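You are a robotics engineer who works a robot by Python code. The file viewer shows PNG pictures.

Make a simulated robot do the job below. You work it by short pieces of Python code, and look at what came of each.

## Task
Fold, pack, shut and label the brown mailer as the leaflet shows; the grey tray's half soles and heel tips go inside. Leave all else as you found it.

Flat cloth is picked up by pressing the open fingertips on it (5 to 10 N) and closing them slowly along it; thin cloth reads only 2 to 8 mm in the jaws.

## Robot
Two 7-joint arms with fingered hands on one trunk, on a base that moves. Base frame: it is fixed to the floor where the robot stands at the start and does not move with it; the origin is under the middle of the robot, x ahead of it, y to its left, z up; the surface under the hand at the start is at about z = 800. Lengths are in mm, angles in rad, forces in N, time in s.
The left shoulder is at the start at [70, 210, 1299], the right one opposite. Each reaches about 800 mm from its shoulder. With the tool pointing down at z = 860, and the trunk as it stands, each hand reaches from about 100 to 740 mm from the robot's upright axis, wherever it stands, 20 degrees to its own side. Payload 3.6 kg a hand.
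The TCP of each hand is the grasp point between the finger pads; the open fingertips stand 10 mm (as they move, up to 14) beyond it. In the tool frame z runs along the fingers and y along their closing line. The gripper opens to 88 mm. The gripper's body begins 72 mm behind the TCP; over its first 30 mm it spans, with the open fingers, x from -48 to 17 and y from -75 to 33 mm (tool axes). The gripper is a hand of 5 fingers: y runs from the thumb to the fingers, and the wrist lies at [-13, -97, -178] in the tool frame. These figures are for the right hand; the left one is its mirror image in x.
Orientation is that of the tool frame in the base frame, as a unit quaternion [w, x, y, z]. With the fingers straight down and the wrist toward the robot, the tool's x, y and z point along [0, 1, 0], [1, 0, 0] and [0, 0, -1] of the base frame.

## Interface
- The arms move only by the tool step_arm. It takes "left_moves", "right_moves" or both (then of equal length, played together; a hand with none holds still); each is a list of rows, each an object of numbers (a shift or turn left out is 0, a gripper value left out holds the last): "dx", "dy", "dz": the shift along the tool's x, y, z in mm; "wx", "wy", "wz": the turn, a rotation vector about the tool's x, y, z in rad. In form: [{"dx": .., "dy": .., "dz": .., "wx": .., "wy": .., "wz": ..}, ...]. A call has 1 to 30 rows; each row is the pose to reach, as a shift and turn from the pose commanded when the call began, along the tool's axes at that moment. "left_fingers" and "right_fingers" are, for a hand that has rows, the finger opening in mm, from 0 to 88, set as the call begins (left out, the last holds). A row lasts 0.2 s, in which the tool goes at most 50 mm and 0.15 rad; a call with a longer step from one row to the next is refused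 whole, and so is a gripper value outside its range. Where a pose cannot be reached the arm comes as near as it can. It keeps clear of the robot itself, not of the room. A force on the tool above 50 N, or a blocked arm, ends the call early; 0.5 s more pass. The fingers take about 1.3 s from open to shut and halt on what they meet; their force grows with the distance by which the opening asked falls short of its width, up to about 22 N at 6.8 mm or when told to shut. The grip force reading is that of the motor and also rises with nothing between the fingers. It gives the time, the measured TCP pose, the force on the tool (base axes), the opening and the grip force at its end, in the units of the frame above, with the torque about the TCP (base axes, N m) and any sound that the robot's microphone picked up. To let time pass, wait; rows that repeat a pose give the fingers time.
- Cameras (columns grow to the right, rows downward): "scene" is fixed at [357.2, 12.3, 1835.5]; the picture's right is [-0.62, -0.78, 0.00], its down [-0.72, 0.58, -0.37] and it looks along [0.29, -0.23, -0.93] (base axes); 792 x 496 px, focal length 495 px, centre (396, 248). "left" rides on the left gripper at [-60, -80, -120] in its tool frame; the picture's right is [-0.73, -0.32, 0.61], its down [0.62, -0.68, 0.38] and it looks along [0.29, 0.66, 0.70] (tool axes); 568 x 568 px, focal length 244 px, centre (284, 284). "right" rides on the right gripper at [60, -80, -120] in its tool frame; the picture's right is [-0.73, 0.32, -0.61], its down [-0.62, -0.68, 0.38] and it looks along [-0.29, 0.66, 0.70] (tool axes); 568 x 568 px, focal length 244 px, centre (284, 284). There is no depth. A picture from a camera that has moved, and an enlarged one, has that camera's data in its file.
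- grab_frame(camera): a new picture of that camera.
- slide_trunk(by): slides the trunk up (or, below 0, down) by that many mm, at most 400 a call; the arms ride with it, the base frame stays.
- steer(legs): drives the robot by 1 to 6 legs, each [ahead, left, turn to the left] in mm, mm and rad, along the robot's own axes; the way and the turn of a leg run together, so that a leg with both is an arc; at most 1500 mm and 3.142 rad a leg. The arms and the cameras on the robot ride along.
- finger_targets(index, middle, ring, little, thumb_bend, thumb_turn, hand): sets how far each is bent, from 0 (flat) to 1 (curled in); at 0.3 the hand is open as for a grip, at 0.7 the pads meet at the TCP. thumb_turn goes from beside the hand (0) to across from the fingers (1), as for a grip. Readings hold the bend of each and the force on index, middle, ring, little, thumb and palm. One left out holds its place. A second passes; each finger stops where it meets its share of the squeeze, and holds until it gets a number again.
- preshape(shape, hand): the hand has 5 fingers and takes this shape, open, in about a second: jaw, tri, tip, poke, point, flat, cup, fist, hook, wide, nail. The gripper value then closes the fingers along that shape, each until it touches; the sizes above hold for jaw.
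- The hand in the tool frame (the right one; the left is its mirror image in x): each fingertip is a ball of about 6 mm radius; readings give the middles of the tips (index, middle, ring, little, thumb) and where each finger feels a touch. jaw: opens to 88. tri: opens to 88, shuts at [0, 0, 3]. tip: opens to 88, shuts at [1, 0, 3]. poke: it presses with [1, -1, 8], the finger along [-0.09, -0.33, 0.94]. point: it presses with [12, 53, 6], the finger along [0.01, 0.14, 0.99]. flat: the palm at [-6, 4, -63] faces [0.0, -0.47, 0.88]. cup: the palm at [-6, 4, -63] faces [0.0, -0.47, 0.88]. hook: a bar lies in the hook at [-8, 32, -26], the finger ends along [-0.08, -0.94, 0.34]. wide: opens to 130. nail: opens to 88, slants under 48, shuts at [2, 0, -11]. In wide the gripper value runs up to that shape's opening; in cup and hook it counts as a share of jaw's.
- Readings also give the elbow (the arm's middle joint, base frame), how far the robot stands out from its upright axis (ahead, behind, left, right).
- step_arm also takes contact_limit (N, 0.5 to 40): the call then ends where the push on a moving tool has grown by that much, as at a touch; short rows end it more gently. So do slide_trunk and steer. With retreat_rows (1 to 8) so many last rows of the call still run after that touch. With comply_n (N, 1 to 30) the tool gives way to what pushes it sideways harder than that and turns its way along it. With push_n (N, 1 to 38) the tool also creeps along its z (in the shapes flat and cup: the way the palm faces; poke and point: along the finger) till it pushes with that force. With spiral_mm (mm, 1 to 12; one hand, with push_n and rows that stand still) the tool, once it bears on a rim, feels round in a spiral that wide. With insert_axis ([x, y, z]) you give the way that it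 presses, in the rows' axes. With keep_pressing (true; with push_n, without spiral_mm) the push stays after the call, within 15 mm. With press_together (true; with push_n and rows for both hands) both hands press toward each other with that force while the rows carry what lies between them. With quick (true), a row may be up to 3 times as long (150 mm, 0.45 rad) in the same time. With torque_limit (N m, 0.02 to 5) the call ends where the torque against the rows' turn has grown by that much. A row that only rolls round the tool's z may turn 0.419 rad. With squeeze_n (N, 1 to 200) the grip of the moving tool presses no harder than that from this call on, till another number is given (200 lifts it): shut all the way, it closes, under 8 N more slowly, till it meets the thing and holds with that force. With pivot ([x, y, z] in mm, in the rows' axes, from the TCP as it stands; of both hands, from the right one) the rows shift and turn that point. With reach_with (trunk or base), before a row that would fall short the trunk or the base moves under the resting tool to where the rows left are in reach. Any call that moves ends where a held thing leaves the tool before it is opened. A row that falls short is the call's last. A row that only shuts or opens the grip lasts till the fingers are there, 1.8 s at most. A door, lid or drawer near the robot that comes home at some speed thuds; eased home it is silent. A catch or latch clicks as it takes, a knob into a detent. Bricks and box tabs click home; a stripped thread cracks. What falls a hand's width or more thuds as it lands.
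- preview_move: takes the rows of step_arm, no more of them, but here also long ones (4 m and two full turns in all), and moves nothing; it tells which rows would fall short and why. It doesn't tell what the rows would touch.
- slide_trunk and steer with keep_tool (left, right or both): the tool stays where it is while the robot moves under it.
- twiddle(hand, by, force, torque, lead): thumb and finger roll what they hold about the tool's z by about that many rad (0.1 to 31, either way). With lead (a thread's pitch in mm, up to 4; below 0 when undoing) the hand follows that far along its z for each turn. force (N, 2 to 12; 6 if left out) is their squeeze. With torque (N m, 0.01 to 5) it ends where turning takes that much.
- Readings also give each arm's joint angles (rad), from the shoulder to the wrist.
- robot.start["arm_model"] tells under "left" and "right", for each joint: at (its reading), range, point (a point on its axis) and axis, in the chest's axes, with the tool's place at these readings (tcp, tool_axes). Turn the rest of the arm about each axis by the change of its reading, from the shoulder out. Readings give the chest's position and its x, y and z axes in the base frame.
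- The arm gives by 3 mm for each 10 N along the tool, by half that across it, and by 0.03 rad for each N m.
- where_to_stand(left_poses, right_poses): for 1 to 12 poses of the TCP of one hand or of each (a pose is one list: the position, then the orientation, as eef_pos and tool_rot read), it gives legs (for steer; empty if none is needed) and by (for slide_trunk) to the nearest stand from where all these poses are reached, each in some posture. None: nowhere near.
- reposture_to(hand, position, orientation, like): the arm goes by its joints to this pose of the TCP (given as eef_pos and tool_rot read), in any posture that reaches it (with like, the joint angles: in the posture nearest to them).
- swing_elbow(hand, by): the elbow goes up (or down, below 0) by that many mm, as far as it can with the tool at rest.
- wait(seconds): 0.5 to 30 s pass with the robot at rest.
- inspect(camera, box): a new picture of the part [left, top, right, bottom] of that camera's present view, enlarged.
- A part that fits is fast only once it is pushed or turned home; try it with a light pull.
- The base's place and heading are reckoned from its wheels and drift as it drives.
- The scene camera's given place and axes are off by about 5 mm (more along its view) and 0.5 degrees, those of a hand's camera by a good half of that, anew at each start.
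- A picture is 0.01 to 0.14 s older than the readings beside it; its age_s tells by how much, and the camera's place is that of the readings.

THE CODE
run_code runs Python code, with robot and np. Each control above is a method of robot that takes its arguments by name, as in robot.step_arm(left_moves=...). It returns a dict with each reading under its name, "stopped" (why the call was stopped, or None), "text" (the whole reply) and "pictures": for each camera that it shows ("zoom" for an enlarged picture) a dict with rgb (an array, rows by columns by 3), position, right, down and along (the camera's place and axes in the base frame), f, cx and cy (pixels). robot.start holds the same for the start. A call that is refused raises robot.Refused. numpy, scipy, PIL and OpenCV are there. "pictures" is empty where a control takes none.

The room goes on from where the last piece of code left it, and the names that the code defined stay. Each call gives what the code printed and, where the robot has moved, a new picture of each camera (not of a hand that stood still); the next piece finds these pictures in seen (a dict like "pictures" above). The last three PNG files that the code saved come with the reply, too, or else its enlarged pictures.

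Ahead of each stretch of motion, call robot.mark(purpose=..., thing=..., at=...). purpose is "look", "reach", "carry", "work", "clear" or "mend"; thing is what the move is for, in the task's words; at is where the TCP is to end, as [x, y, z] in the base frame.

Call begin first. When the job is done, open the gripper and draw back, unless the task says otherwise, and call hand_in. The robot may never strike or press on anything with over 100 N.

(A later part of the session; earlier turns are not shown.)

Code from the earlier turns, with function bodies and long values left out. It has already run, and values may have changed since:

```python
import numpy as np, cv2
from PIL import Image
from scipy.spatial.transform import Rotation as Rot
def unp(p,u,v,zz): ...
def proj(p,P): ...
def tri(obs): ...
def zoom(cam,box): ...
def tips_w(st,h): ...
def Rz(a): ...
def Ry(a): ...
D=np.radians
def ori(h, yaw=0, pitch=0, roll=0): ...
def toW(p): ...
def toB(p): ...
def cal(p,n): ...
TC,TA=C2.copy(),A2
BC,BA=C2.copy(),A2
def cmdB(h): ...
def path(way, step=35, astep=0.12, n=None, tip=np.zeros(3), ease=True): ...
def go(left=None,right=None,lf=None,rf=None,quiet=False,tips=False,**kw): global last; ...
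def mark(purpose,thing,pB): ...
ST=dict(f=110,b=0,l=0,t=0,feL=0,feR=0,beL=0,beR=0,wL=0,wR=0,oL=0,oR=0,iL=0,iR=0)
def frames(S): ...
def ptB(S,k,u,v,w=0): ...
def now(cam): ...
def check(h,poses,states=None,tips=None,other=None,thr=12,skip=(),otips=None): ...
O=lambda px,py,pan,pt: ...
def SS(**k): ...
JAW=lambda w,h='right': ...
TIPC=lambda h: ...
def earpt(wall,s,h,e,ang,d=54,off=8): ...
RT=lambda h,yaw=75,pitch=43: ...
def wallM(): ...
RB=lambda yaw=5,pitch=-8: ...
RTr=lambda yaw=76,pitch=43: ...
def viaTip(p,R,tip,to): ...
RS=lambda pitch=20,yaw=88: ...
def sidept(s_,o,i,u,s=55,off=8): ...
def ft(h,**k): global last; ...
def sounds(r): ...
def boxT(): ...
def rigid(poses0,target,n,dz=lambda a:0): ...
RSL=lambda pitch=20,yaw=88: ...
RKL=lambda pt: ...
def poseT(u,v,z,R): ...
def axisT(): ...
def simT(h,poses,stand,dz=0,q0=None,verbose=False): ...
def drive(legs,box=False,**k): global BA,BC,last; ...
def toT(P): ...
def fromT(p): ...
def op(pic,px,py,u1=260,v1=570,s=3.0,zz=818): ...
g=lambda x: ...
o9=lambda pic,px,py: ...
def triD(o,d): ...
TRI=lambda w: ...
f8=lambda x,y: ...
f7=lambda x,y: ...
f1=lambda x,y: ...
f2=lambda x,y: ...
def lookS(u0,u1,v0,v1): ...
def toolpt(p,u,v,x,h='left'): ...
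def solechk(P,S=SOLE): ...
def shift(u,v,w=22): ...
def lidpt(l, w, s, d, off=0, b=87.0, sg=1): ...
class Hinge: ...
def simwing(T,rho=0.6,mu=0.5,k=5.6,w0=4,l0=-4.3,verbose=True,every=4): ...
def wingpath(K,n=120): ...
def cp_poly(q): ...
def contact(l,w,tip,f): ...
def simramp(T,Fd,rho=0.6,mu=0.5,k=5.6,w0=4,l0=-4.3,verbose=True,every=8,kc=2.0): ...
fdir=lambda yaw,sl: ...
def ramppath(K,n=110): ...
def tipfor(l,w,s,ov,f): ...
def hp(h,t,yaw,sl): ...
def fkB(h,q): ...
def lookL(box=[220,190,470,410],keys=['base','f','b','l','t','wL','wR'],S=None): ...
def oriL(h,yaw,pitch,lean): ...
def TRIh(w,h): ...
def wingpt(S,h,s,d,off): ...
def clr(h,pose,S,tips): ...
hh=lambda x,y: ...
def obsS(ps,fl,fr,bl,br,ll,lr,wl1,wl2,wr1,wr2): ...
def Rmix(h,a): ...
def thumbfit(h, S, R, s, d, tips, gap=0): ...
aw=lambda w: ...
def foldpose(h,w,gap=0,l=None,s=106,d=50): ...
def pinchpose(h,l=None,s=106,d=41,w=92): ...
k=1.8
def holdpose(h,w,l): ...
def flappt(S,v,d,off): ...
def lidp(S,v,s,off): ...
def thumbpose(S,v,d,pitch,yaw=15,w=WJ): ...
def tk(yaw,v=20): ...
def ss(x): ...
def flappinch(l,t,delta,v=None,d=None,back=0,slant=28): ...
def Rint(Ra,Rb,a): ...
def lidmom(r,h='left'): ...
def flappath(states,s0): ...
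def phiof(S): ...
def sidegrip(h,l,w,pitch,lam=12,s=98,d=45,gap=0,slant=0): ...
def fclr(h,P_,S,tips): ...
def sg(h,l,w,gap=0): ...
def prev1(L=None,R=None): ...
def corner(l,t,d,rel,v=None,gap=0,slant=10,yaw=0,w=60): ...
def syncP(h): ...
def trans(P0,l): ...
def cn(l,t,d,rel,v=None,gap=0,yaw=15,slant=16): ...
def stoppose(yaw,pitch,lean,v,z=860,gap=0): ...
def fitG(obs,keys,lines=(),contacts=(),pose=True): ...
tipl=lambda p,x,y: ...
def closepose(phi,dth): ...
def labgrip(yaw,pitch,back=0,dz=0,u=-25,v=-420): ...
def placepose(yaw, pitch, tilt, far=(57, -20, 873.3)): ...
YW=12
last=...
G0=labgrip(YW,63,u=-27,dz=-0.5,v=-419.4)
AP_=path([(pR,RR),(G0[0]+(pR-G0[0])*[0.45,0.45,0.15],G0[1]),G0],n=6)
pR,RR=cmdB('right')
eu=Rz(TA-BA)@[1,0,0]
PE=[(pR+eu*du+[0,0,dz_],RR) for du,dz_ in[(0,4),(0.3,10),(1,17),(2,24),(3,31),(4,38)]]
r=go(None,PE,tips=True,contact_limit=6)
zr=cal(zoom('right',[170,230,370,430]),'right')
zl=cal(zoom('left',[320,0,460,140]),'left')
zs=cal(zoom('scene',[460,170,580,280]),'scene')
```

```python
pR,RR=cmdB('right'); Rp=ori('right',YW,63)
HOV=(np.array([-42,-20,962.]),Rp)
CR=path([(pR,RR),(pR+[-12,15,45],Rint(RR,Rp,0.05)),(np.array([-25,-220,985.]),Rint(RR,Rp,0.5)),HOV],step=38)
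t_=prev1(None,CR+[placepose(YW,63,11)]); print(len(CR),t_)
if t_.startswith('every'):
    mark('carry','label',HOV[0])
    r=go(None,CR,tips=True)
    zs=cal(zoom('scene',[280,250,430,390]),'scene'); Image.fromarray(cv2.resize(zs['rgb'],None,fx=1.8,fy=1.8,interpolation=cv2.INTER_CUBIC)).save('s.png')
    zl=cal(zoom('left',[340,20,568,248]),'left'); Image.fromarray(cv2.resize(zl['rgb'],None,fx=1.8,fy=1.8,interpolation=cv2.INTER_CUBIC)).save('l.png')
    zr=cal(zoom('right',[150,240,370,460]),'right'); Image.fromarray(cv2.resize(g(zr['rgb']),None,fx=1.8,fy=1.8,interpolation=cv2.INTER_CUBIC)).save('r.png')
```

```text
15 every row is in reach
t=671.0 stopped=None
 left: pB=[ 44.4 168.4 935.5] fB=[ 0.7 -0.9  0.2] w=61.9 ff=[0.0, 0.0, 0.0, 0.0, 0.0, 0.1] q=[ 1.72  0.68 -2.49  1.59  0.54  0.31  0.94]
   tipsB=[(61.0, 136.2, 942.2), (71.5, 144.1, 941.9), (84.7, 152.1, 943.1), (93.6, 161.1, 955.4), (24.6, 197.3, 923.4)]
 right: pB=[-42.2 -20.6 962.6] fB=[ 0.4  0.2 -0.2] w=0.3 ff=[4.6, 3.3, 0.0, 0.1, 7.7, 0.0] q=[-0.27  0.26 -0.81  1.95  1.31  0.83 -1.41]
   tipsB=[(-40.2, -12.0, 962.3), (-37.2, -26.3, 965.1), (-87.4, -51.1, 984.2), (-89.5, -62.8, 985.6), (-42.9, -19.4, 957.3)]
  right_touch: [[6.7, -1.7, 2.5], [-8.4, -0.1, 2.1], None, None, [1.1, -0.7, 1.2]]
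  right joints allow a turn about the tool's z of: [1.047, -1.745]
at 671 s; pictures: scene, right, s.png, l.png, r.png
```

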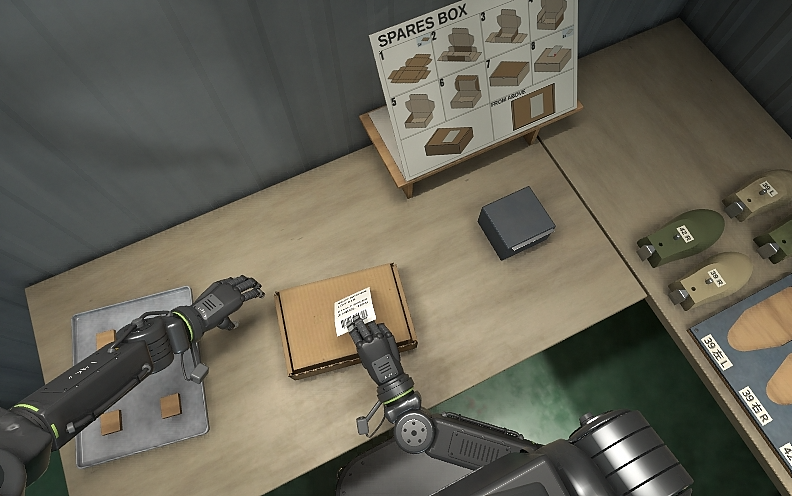

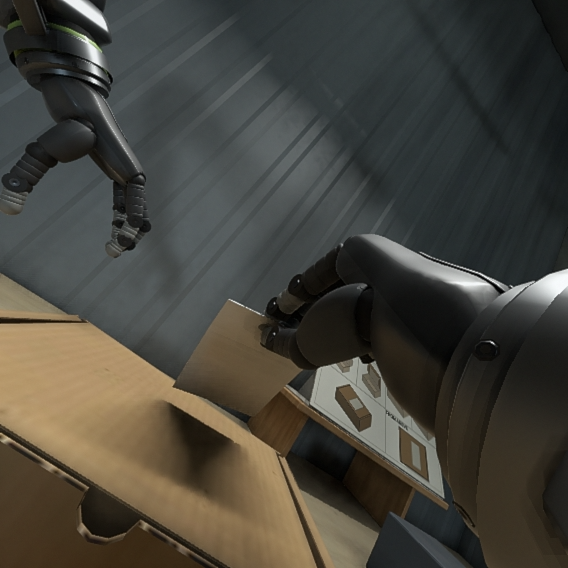

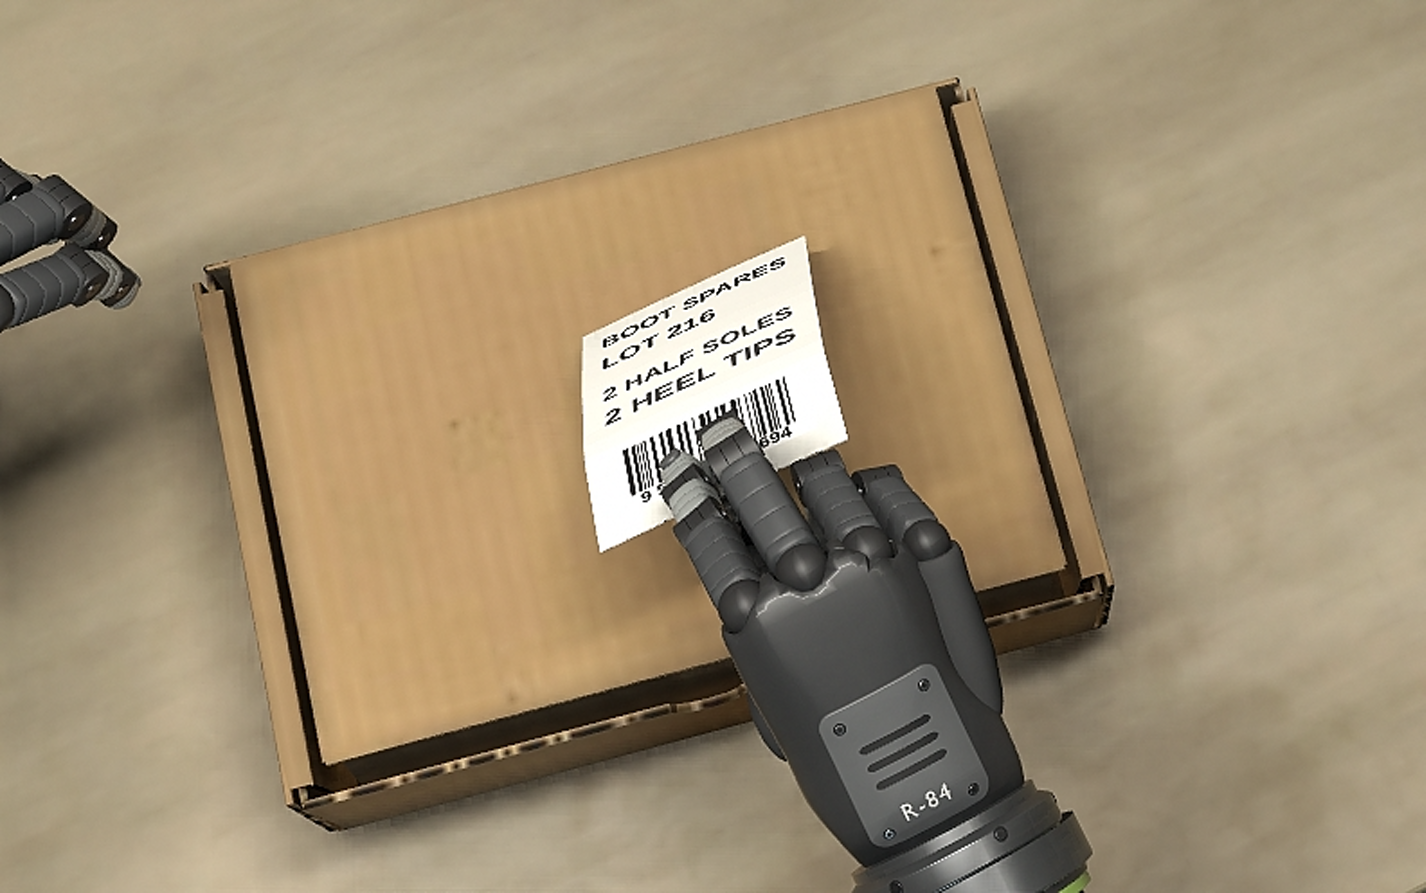

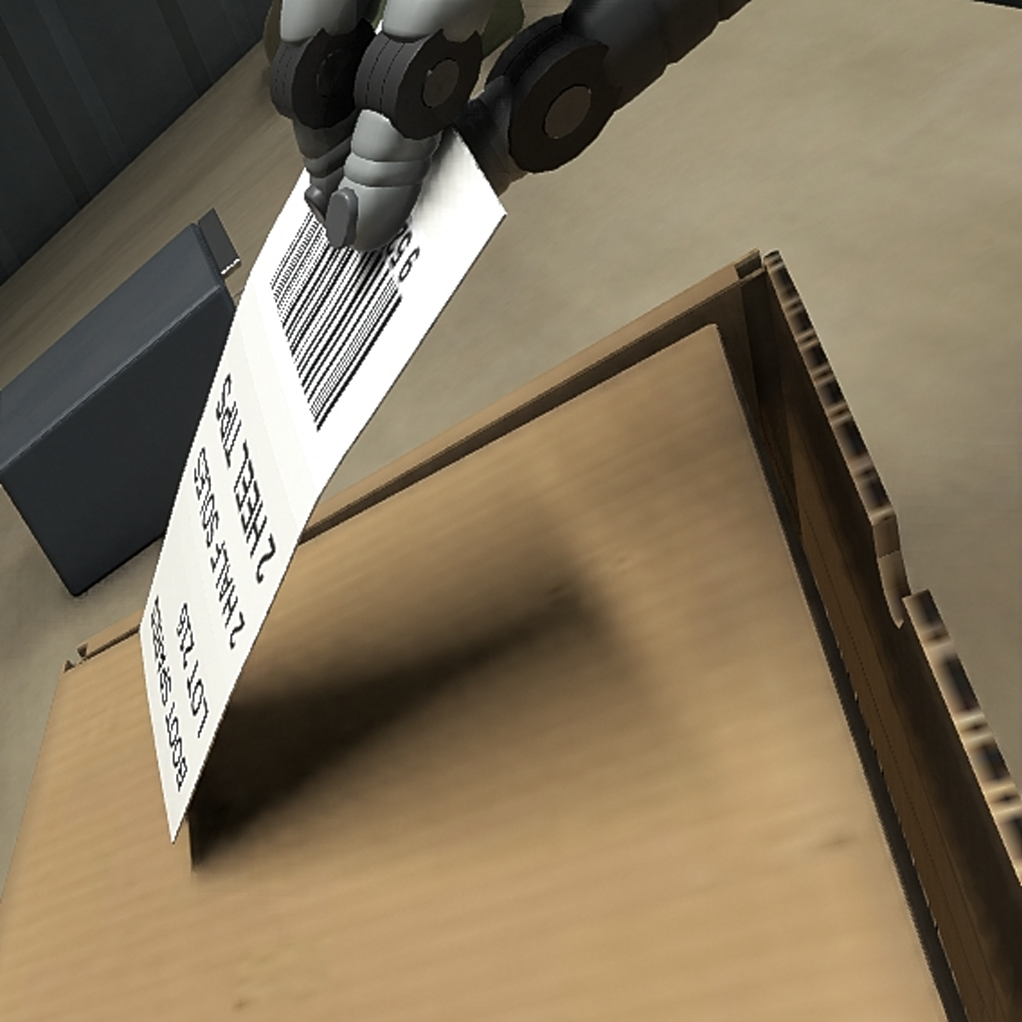

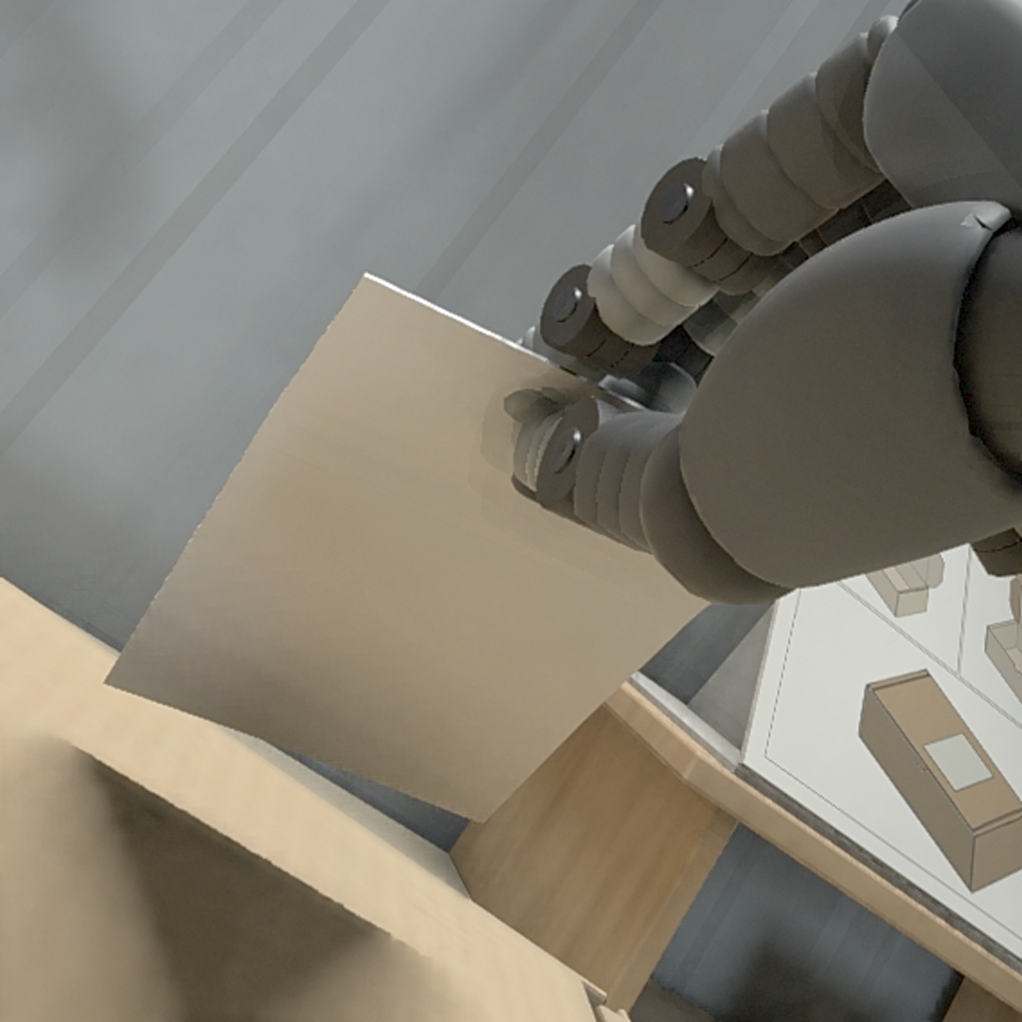

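```python
obs=[(zs,(284/k,791/k),'oL',(-83,197,-1)),(zs,(1112/k,575/k),'oR',(-83,-197,-1)),(zs,(323/k,764/k),'l',(311.7,115,-1.5)),(zs,(1067/k,567/k),'l',(311.7,-115,-1.5)),(zs,(205/k,269/k),'b',(152.2,122.7)),(zs,(957/k,80/k),'b',(152.2,-122.7)),(zl,(717/k,325/k),'l',(311.7,-115,-1.5))]
fitG(obs,['b','l'])
print('lid corners',[ptB(ST,'l',a,b,-1.5).round(1) for a,b in[(152.2,115),(311.7,115),(311.7,-115)]])
cs={'BL':[(zs,583,337),(zl,173,843),(zr,105,683)],'BR':[(zs,805,236),(zl,139,625),(zr,484,823)],'FL':[(zs,599,552),(zl,507,214),(zr,365,275)]}
LB={}
for n_,o in cs.items():
    X,e=tri([(p,a/k,b/k) for p,a,b in o]); LB[n_]=toB(X); print(n_,LB[n_].round(1),np.round(e,1))
ew=LB['BR']-LB['BL']; print('width',np.linalg.norm(ew),ew/np.linalg.norm(ew),'chord',np.linalg.norm(LB['BL']-LB['FL']),(LB['BL']-LB['FL'])@ew/76)
LB['FR']=LB['FL']+ew; print('FR reproj',proj(zs,toW(LB['FR']))*k)
```

```text
box in table frame [13.4  1.8] -11.21
{'b': 89.1, 'l': 92.3} res [ 0.5  0.4 -1.  -0.2 -0.  -0.3 -0.3 -0.1  0.4  0.3  0.5  0.7 -0.3  0.1]
lid corners [array([ 82.6, 115. , 873.7]), array([-76.9, 115. , 869.8]), array([ -76.9, -115. ,  869.8])]
BL [ 26.9  11.2 884.1] [0.4 0.4 0.3]
BR [ 36.6 -62.4 899. ] [0.2 0.8 0.7]
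FL [-56.9  14.9 959.8] [0.5 0.5 0.6]
width 75.71907244359244 [ 0.128 -0.972  0.197] chord 112.94357673203905 -0.49759922693505326
FR reproj [847.966 439.599]
at 671 s; pictures: none, as the robot has not moved
```

```python
pR,RR=cmdB('right'); pm=toB(last['right_eef_pos'])
a=ew/np.linalg.norm(ew); b=np.array([0,-1.,0]); ax=np.cross(a,b); Rq=Rot.from_rotvec(ax/np.linalg.norm(ax)*np.arcsin(np.linalg.norm(ax))).as_matrix()
Rq=Ry(-D(5))@Rq
far=0.5*(LB['BL']+LB['BR']); rel=Rq@(far-pR); print('far edge from TCP',rel.round(1),np.linalg.norm(rel))
RP=Rq@RR
def lidz(u): return 873.7-(82.6-u)*3.9/159.5
FAR=np.array([57.7,-20,lidz(57.7)])
H2=(FAR+[0,0,9]-rel,RP)
Lc=np.linalg.norm(rel[[0,2]]); th0=np.arctan2(-rel[2],rel[0])
def arcpose(h):
    th=np.arcsin(h/Lc); sl=1.5*(th0-th)/(th0-D(12))
    return (FAR+[-(Lc-sl)*np.cos(th),-rel[1],h],RP)
print(H2[0].round(1),arcpose(21)[0].round(1),(arcpose(21)[0]+RP@[-13,-97,-178]).round())
check('right',[arcpose(21)],tips=np.array(last['right_fingertips']),thr=30)
SQ=path([(pR,RR),H2],n=5)
print(prev1(None,SQ+[arcpose(50),arcpose(21)]))
```

```text
far edge from TCP [ 80.1   0.  -64.1] 102.5808919117213
[-22.4 -20.  946.2] [-41.2 -20.  894.1] [-240.  -49.  862.]
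right 1 rows: {'table': (15.1, 0, 'wrist'), 'f': (0.5, 0, 'thumb'), 'l': (2.8, 0, 'thumb'), 't': (2.8, 0, 'thumb')}
every row is in reach
at 671 s; pictures: scene
```

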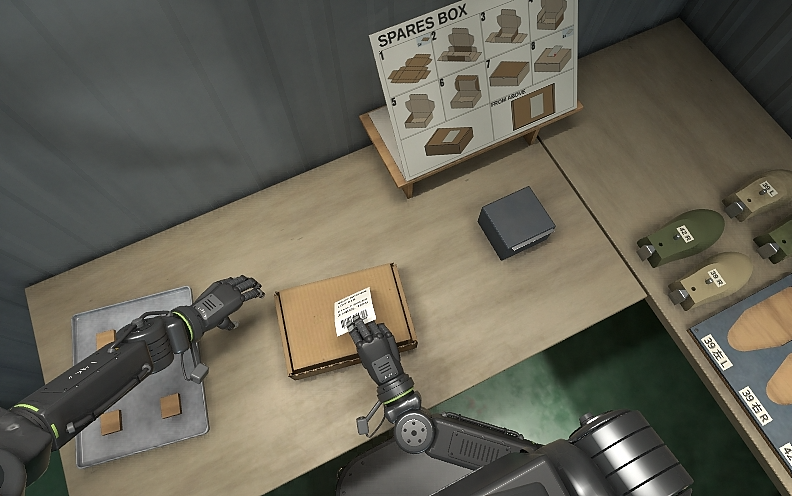

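```python
Rq=Rot.from_rotvec(ax/np.linalg.norm(ax)*np.arcsin(np.linalg.norm(ax))).as_matrix()
rel=Rq@(far-pR); RP=Rq@RR; Lc=np.linalg.norm(rel[[0,2]]); th0=np.arctan2(-rel[2],rel[0]); print(rel.round(1))
H2=(FAR+[0,0,9]-rel,RP)
check('right',[arcpose(27)],tips=np.array(last['right_fingertips']),thr=30)
SQ=path([(pR,RR),H2],n=5)
mark('carry','label',H2[0])
r=go(None,SQ,tips=True)
zs=cal(zoom('scene',[280,250,430,390]),'scene'); Image.fromarray(cv2.resize(zs['rgb'],None,fx=1.8,fy=1.8,interpolation=cv2.INTER_CUBIC)).save('s.png')
zl=cal(zoom('left',[340,20,568,248]),'left'); Image.fromarray(cv2.resize(zl['rgb'],None,fx=1.8,fy=1.8,interpolation=cv2.INTER_CUBIC)).save('l.png')
```

```text
[ 74.2   0.  -70.9]
right 1 rows: {'f': (9.1, 0, 'thumb'), 'l': (12.0, 0, 'thumb'), 't': (12.0, 0, 'thumb')}
t=672.6 stopped=None
 left: pB=[ 41.5 168.2 935.6] fB=[-0.7  0.4 -0.5] w=61.9 ff=[0.1, 0.0, 0.0, 0.1, 0.0, 0.1] q=[ 1.72  0.68 -2.49  1.59  0.54  0.31  0.94]
   tipsB=[(58.5, 136.2, 942.4), (68.9, 144.2, 942.1), (82.0, 152.3, 943.3), (90.8, 161.5, 955.6), (21.4, 196.9, 923.4)]
 right: pB=[-16.7 -20.4 952.7] fB=[ 0.  -0.1  0.1] w=0.3 ff=[4.5, 3.2, 0.1, 0.1, 7.6, 0.1] q=[-0.2   0.16 -0.79  1.79  1.26  0.97 -1.19]
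   tipsB=[(-13.7, -12.2, 954.1), (-12.4, -27.0, 954.0), (-65.4, -49.4, 968.1), (-68.8, -60.8, 967.2), (-17.2, -18.2, 947.8)]
  right_touch: [[6.1, -2.2, 2.9], [-7.7, 0.2, 2.2], None, None, [1.5, -1.0, 1.9]]
  right joints allow a turn about the tool's z of: [0.698, -2.094]
at 673 s; pictures: scene, right, s.png, l.png
```

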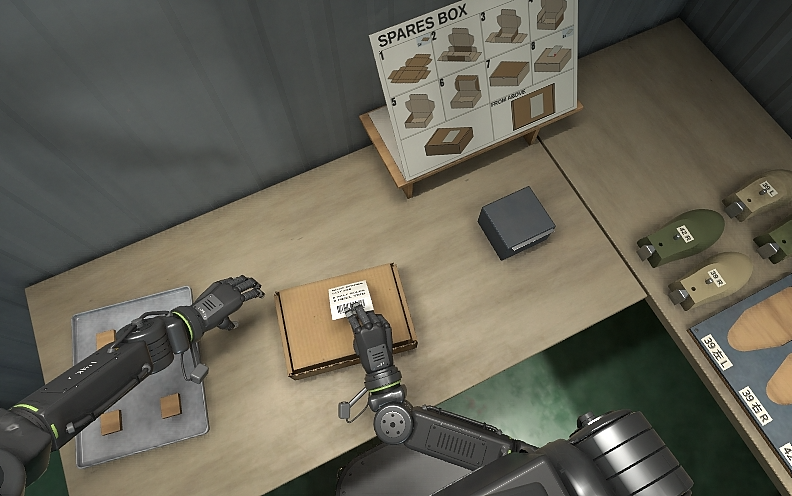

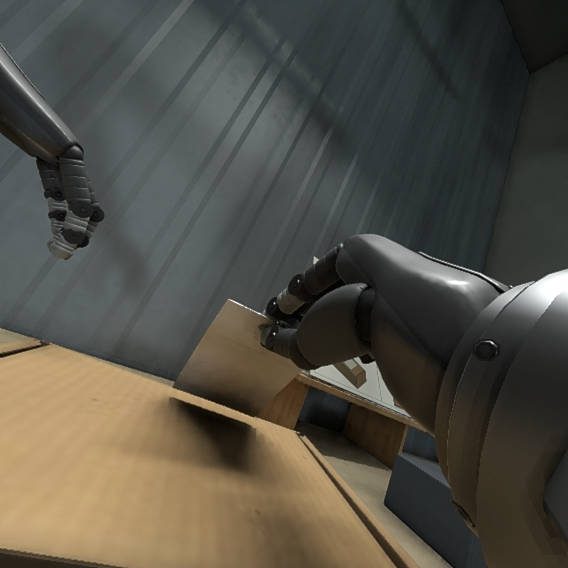

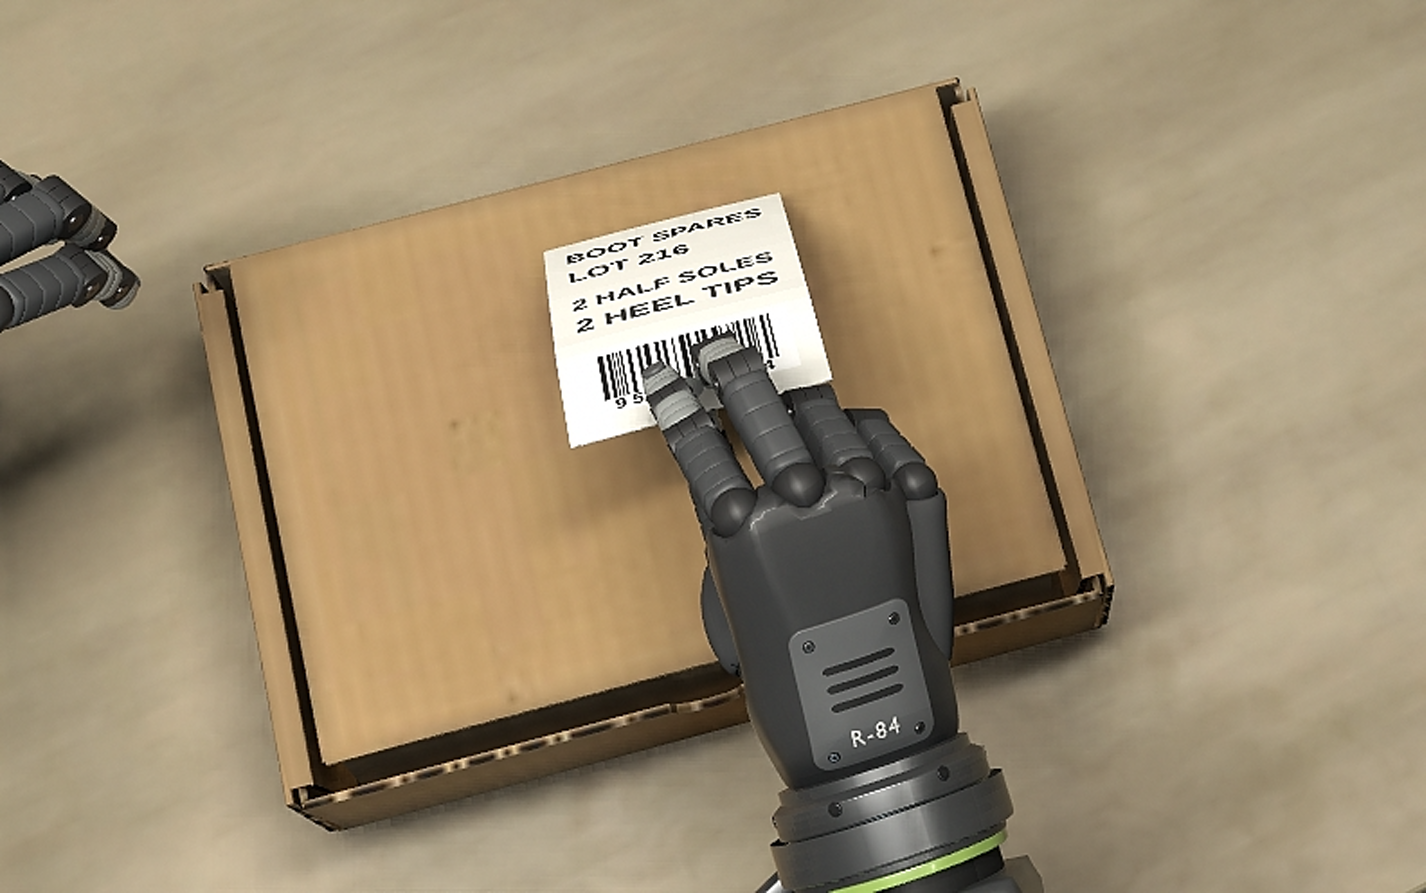

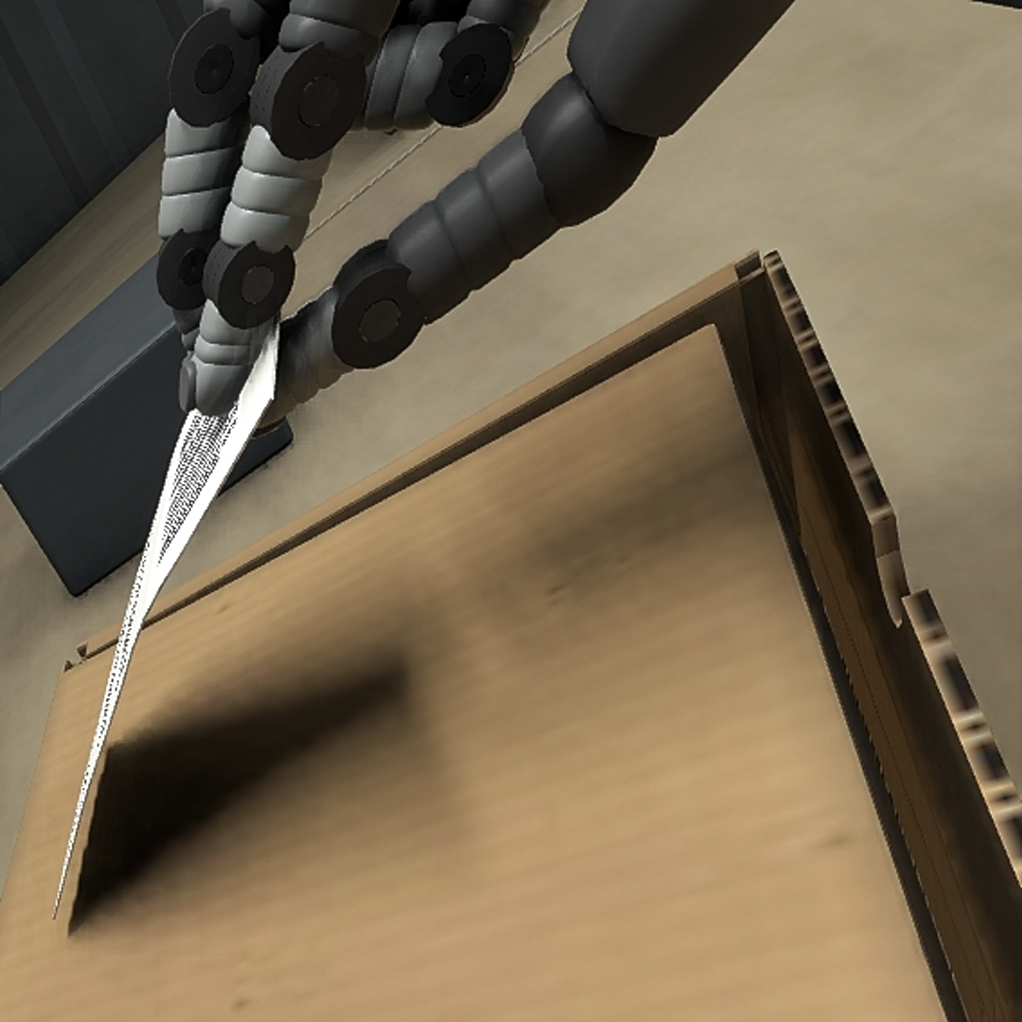

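```python
pr=now('right')
for n_,o in {'BL':[(zs,544/k,252/k),(zl,54/k,919/k),(pr,173,385)],'BR':[(zs,779/k,193/k),(pr,255,418)],'FL':[(zs,570/k,447/k),(zl,274/k,398/k),(pr,229,299)]}.items():
    X,e=tri(o); print(n_,toB(X).round(1),np.round(e,1))
TL=np.array(last['left_fingertips']); RLp=oriL('left',35,0,0)@Rot.from_rotvec([D(7),0,0]).as_matrix()@Ry(-D(5))
print((TL@RLp.T).round(1))
def presspose(u,v,h=0,R=None):
    R=RLp if R is None else R; return np.array([u,v,lidz(u)+6.5+h])-R@TL[1],R
pL,RL=cmdB('left'); pR,RR=cmdB('right')
hs=[74,66,57,48,40,33,29,27]
LR=[(arcpose(70.9)[0]+[0,0,3],RP)]+[arcpose(min(h,70.9)) for h in hs[1:]]
LL=path([(pL,RL),(presspose(45,60,45)[0],Rint(RL,RLp,0.75)),presspose(42,-12,14)],n=len(LR))
check('left',LL,other=LR,thr=40)
print(prev1(LL+[presspose(42,-12,0),presspose(-50,-4,0),presspose(-50,-36,0)],LR+[LR[-1]]*3))
```

```text
BL [ 57.2  18.  883. ] [0.4 1.1 0.9]
BR [ 57.7 -58.3 881.7] [0.4 0.4]
FL [-25.6  16.8 957.8] [0.6 0.4 0.4]
[[ 26.5 -24.7  -6.7]
 [ 33.5 -13.6  -7.8]
 [ 43.3  -1.7  -8.3]
 [ 52.9   7.9   3. ]
 [-30.3  21.4   1.7]]
left 8 rows: {'b': (29.2, 7, 'ring tip'), 'l': (13.5, 7, 'ring tip'), 'other hand': (24.7, 7, 'thumb tip')}
every row is in reach
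at 673 s; pictures: scene
```

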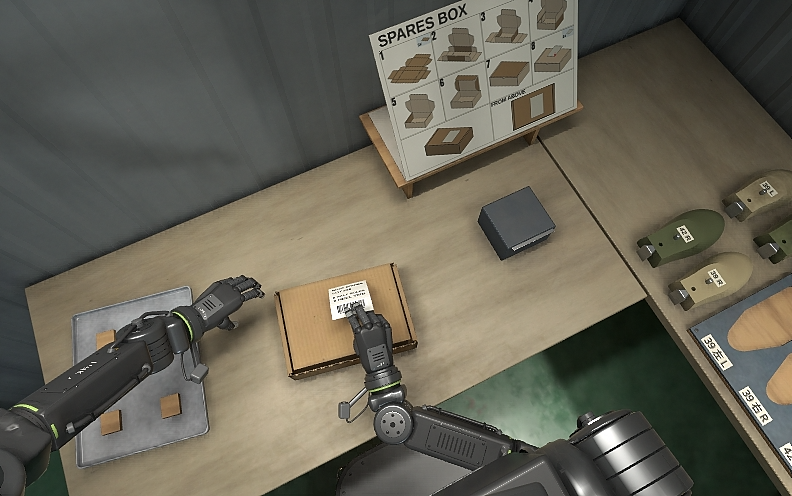

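```python
LR=[(arcpose(70.9)[0]+[0,0,4],RP)]+[arcpose(h) for h in[69,61,52,43,35,30,27.5,27]]
LL=path([(pL,RL),(presspose(45,70,45)[0],Rint(RL,RLp,0.75)),presspose(42,-4,12)],n=len(LR))
mark('carry','label',LR[-1][0])
r=go(LL,LR,tips=True)
zs=cal(zoom('scene',[280,250,430,390]),'scene'); Image.fromarray(cv2.resize(zs['rgb'],None,fx=1.8,fy=1.8,interpolation=cv2.INTER_CUBIC)).save('s.png')
zl=cal(zoom('left',[220,150,480,410]),'left'); Image.fromarray(cv2.resize(zl['rgb'],None,fx=1.8,fy=1.8,interpolation=cv2.INTER_CUBIC)).save('l.png')
```

```text
t=675.6 stopped=None
 left: pB=[  8.5   9.1 897.7] fB=[-0.  -0.2 -0.4] w=61.9 ff=[0.1, 0.0, 0.0, 0.0, 0.0, 0.0] q=[ 1.67  0.23 -2.37  1.7   0.96 -0.38  1.18]
   tipsB=[(34.9, -15.6, 890.6), (41.8, -4.5, 889.4), (51.7, 7.4, 888.7), (61.4, 17.1, 899.8), (-21.8, 30.4, 899.9)]
 right: pB=[-40.4 -21.  898.2] fB=[ 0.3 -0.9 -0.9] w=0.5 ff=[4.8, 3.0, 0.1, 0.0, 7.5, 0.0] q=[-0.2   0.16 -0.86  1.6   1.17  1.1  -1.01]
   tipsB=[(-37.4, -12.8, 899.6), (-36.4, -29.5, 898.7), (-89.0, -49.9, 913.6), (-92.4, -61.4, 912.7), (-42.4, -20.2, 891.9)]
  right_touch: [[6.5, -2.3, 3.5], [-8.1, 0.0, 1.8], None, None, [0.7, -0.7, 2.1]]
  left joints allow a turn about the tool's z of: [0.175, -2.094]
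  right joints allow a turn about the tool's z of: [0.873, -2.967]
at 676 s; pictures: scene, right, left, s.png, l.png
```

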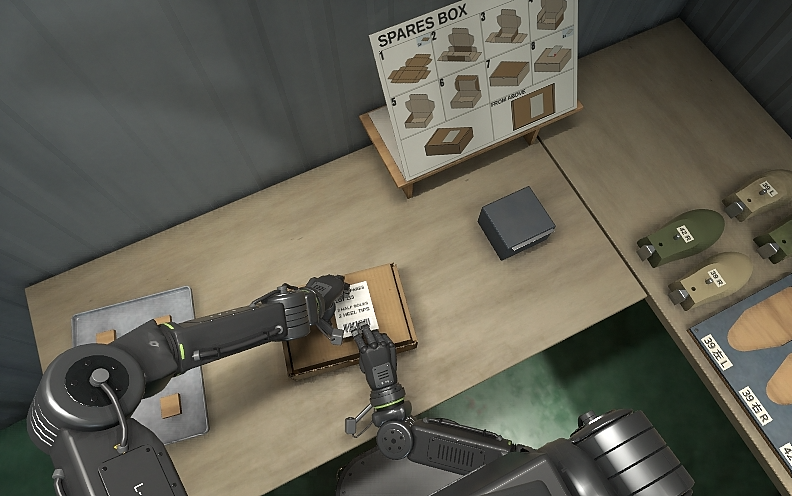

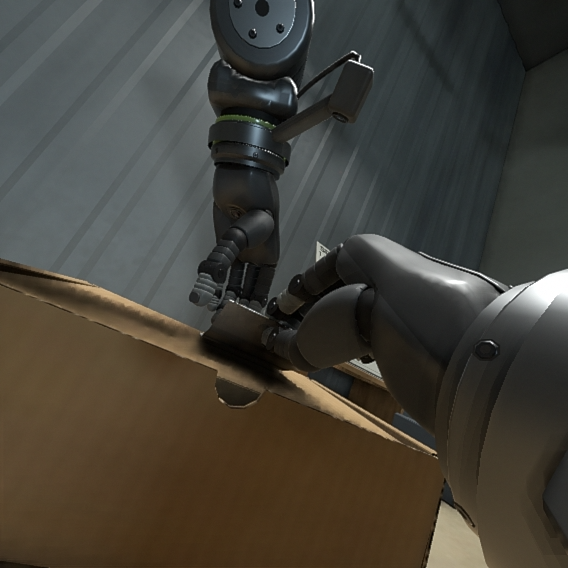

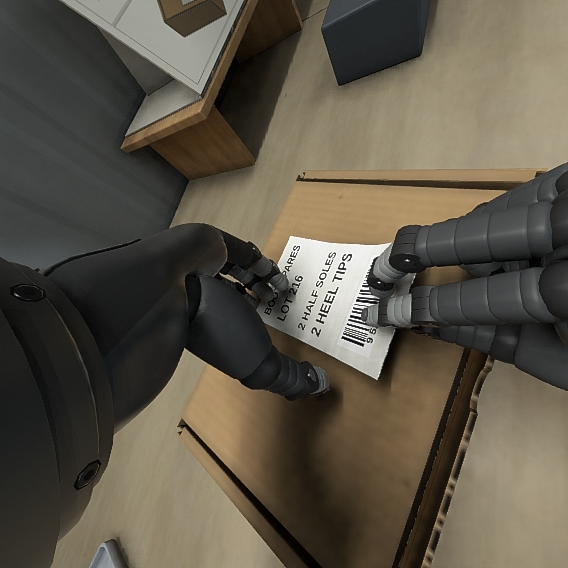

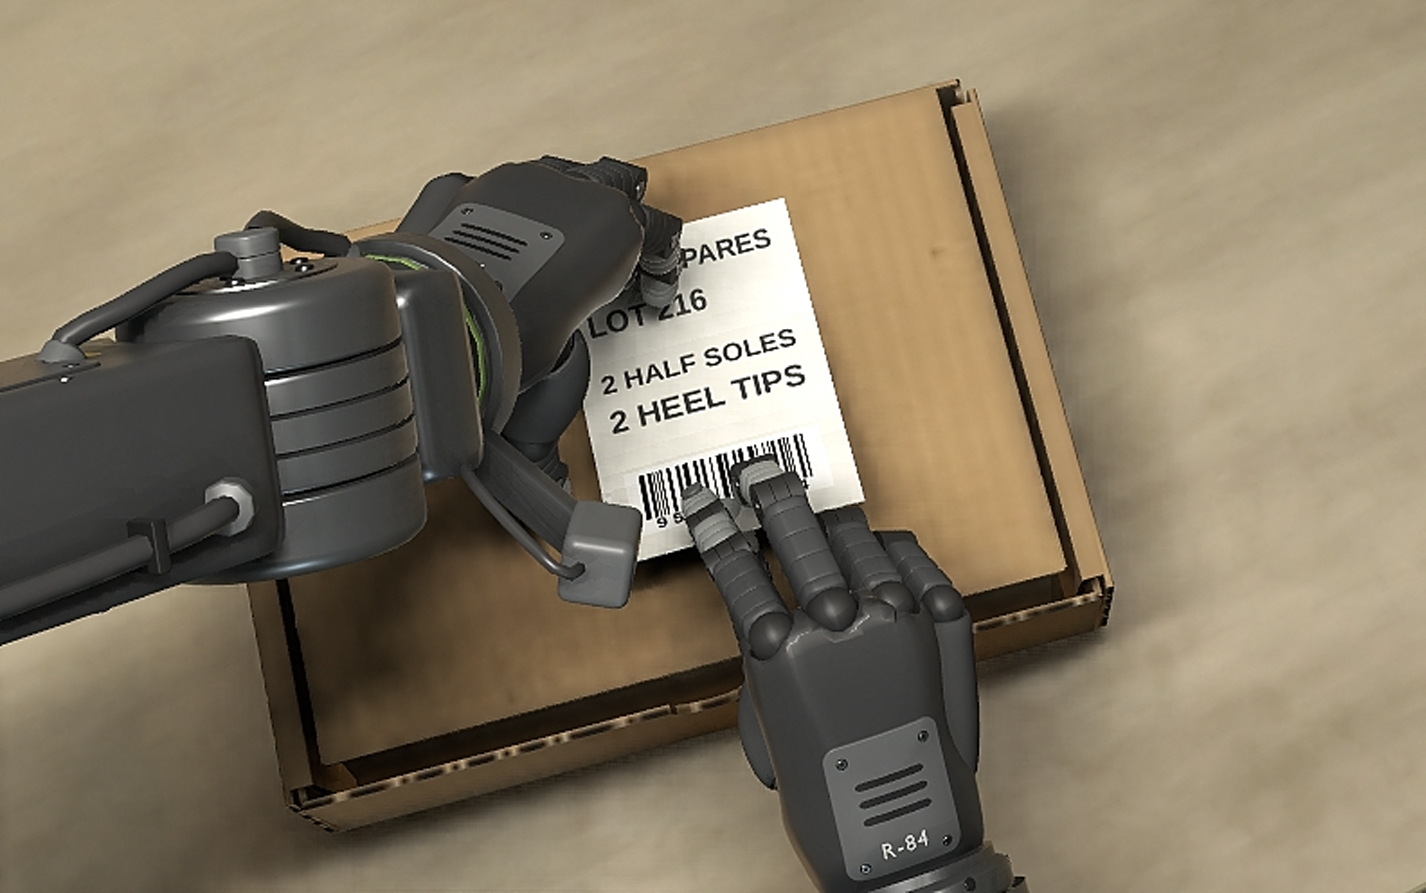

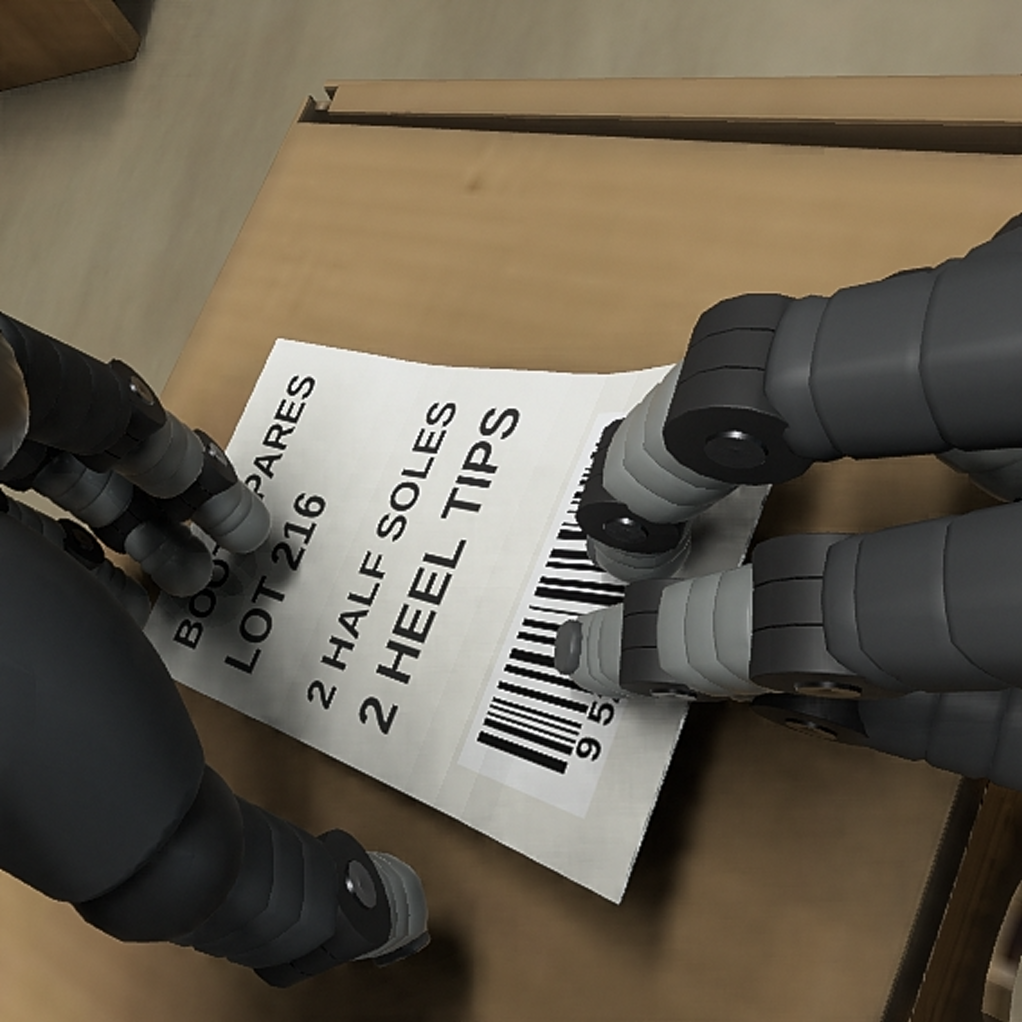

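```python
c1=toB(unp(zs,783/k,198/k,lidz(57))); c2=toB(unp(zs,830/k,370/k,lidz(0)+3)); print(c1.round(1),c2.round(1))
if abs(c1[0]-57.7)<4 and abs(c1[1]+58)<4:
    PP=[presspose(42,-4,h) for h in(7,2,-1,-3,-5)]
    mark('work','label',PP[-2][0])
    r=go(PP,None,tips=True,contact_limit=6)
    zl=cal(zoom('left',[220,150,480,410]),'left'); Image.fromarray(cv2.resize(zl['rgb'],None,fx=1.8,fy=1.8,interpolation=cv2.INTER_CUBIC)).save('l.png')
```

```text
[ 58.8 -58.9 873.1] [  0.  -59.9 874.7]
t=677.2 stopped=stopped in row 5 (left hand): the force on the tool changed by as much as was asked; the commanded pose now lies on the row's line, as far along as the tool got
 left: pB=[ 10.8  10.8 888.4] fB=[-1.  -1.3  3.5] w=61.2 ff=[0.0, 3.5, 0.0, 0.0, 0.0, 0.0] q=[ 1.57  0.29 -2.26  1.68  0.96 -0.45  1.06]
   tipsB=[(37.2, -13.9, 881.7), (44.0, -1.6, 879.1), (53.3, 8.8, 882.0), (63.7, 18.7, 891.0), (-19.5, 32.2, 890.2)]
 right: pB=[-40.2 -20.2 899.5] fB=[ 0.4  0.1 -0.8] w=0.1 ff=[5.4, 2.5, 0.0, 0.1, 7.6, 0.0] q=[-0.2   0.16 -0.86  1.6   1.17  1.09 -1.02]
   tipsB=[(-37.2, -12.0, 900.9), (-36.2, -28.7, 900.0), (-88.8, -49.1, 914.9), (-92.2, -60.5, 914.0), (-42.3, -19.3, 893.2)]
  left_touch: [None, [12.6, 34.9, 10.2], None, None, None]
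  right_touch: [[6.9, -2.1, 3.2], [-7.6, 0.2, 2.0], None, None, [1.6, -1.1, 2.1]]
  left joints allow a turn about the tool's z of: [0.175, -2.094]
  stopped in row 5 (left hand): the force on the tool changed by as much as was asked; the commanded pose now lies on the row's line, as far along as the tool got
at 677 s; pictures: scene, left, l.png
```

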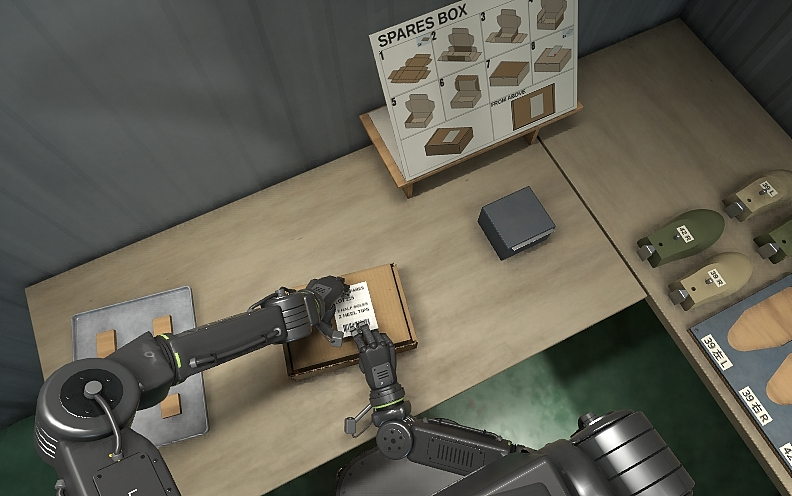

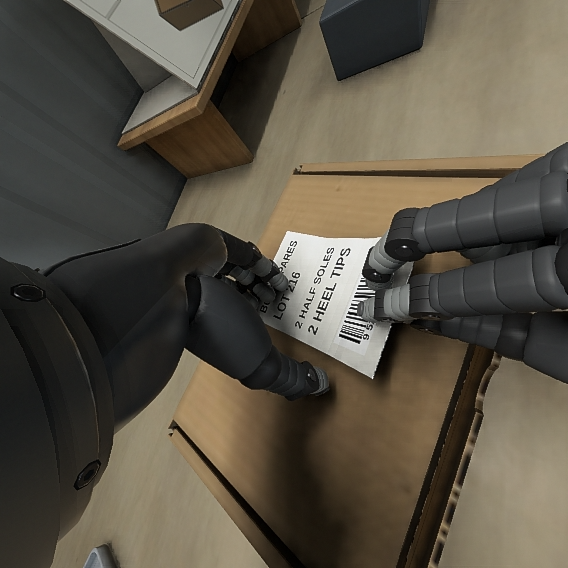

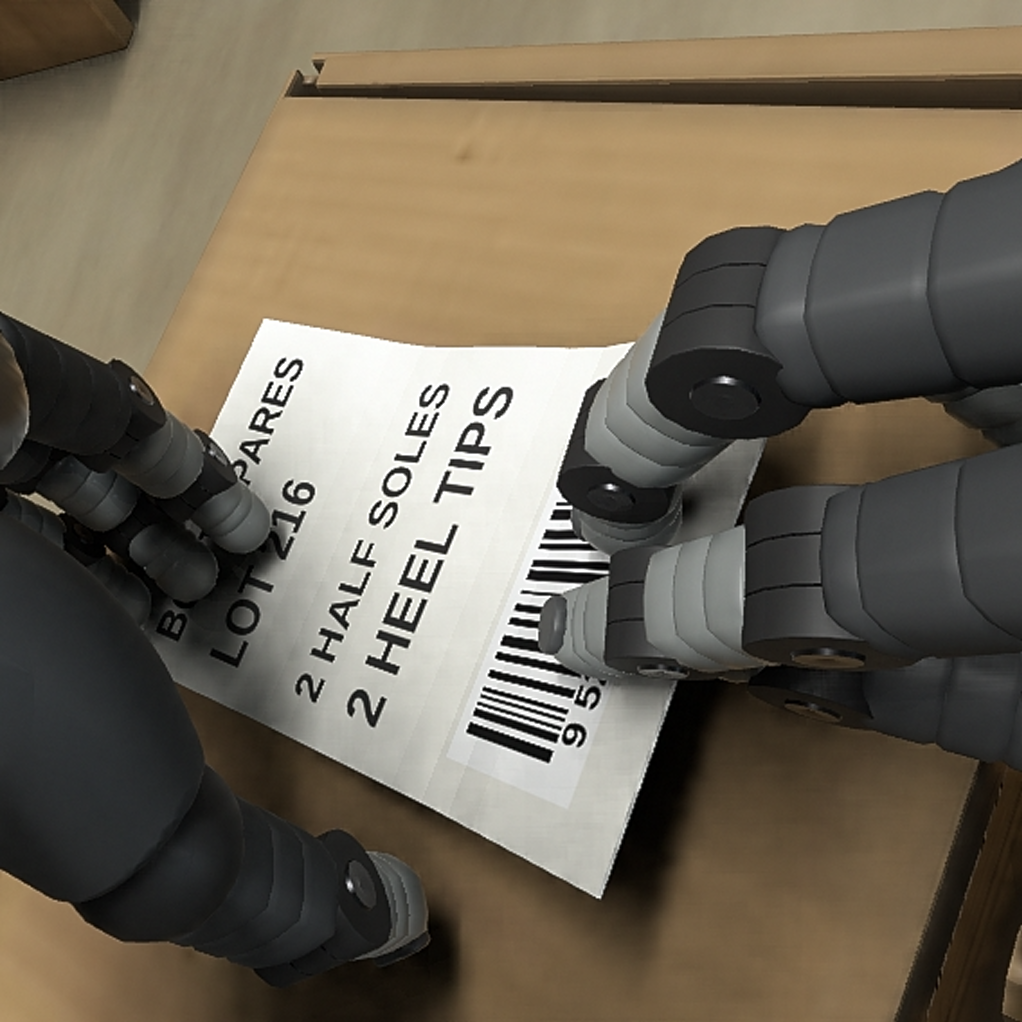

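```python
print(syncP('left').round(1),syncP('right').round(1))
pR,RR=cmdB('right'); T16=TRIh(16,'right')
Rs=ori('right',22,50); Tt=T16@Rs.T; print(Tt.round(1))
uw=-81.5-(862-801.5)/np.tan(D(ST['f']))-1.5
# front wall's outer face from the scene picture
print('wall top',toB(unp(zs,500/k,752/k,872)).round(1),toB(unp(zs,1050/k,607/k,872)).round(1),uw)
ps_=np.array([0,-32,862.])-0.5*(Tt[0]+Tt[1])*[0,1,1]; ps_[0]=uw-6.3-1-max(Tt[0][0],Tt[1][0]); FS=(ps_,Rs)
RW=[(pR+[0,0,2],RR),(pR+[-1,0,4],RR)]+path([(pR+[-1,0,4],RR),(pR+[-35,-2,6],Rint(RR,Rs,0.3)),(np.array([-108,-30,893.]),Rint(RR,Rs,0.8)),(ps_+[-9,0,8],Rs),FS],n=9)
check('right',RW[:-1],tips=T16,thr=25); print(FS[0].round(1))
WP=[presspose(u,-4,0) for u in(20,-10,-45)]
check('left',WP,other=[FS],otips=T16,thr=30,skip=('l',)); check('left',[presspose(-45,-36,0)],other=[FS],otips=T16,thr=30,skip=('l',))
print(prev1(None,RW))
```

```text
[-2.9 -0.3 -1.2] [ 0.1 -0.3  1.8]
[[  8.   10.4   8.8]
 [ 13.8  -3.1   8.5]
 [-27.7 -33.8  24.3]
 [-28.1 -44.8  26.8]
 [ -6.9  -2.8 -12. ]]
wall top [-87.6  62.9 872. ] [ -87.8 -106.9  872. ] -86.7003385191043
right 10 rows: {'f': (6.9, 0, 'thumb'), 'l': (8.8, 0, 'thumb'), 't': (11.0, 0, 'thumb')}
[-107.8  -35.6  853.3]
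left 3 rows: {'f': (11.0, 1, 'thumb tip'), 't': (10.9, 1, 'thumb tip')}
left 1 rows: {'f': (18.6, 0, 'thumb tip'), 't': (19.0, 0, 'index tip'), 'other hand': (11.9, 0, 'thumb tip')}
every row is in reach
at 677 s; pictures: scene
```

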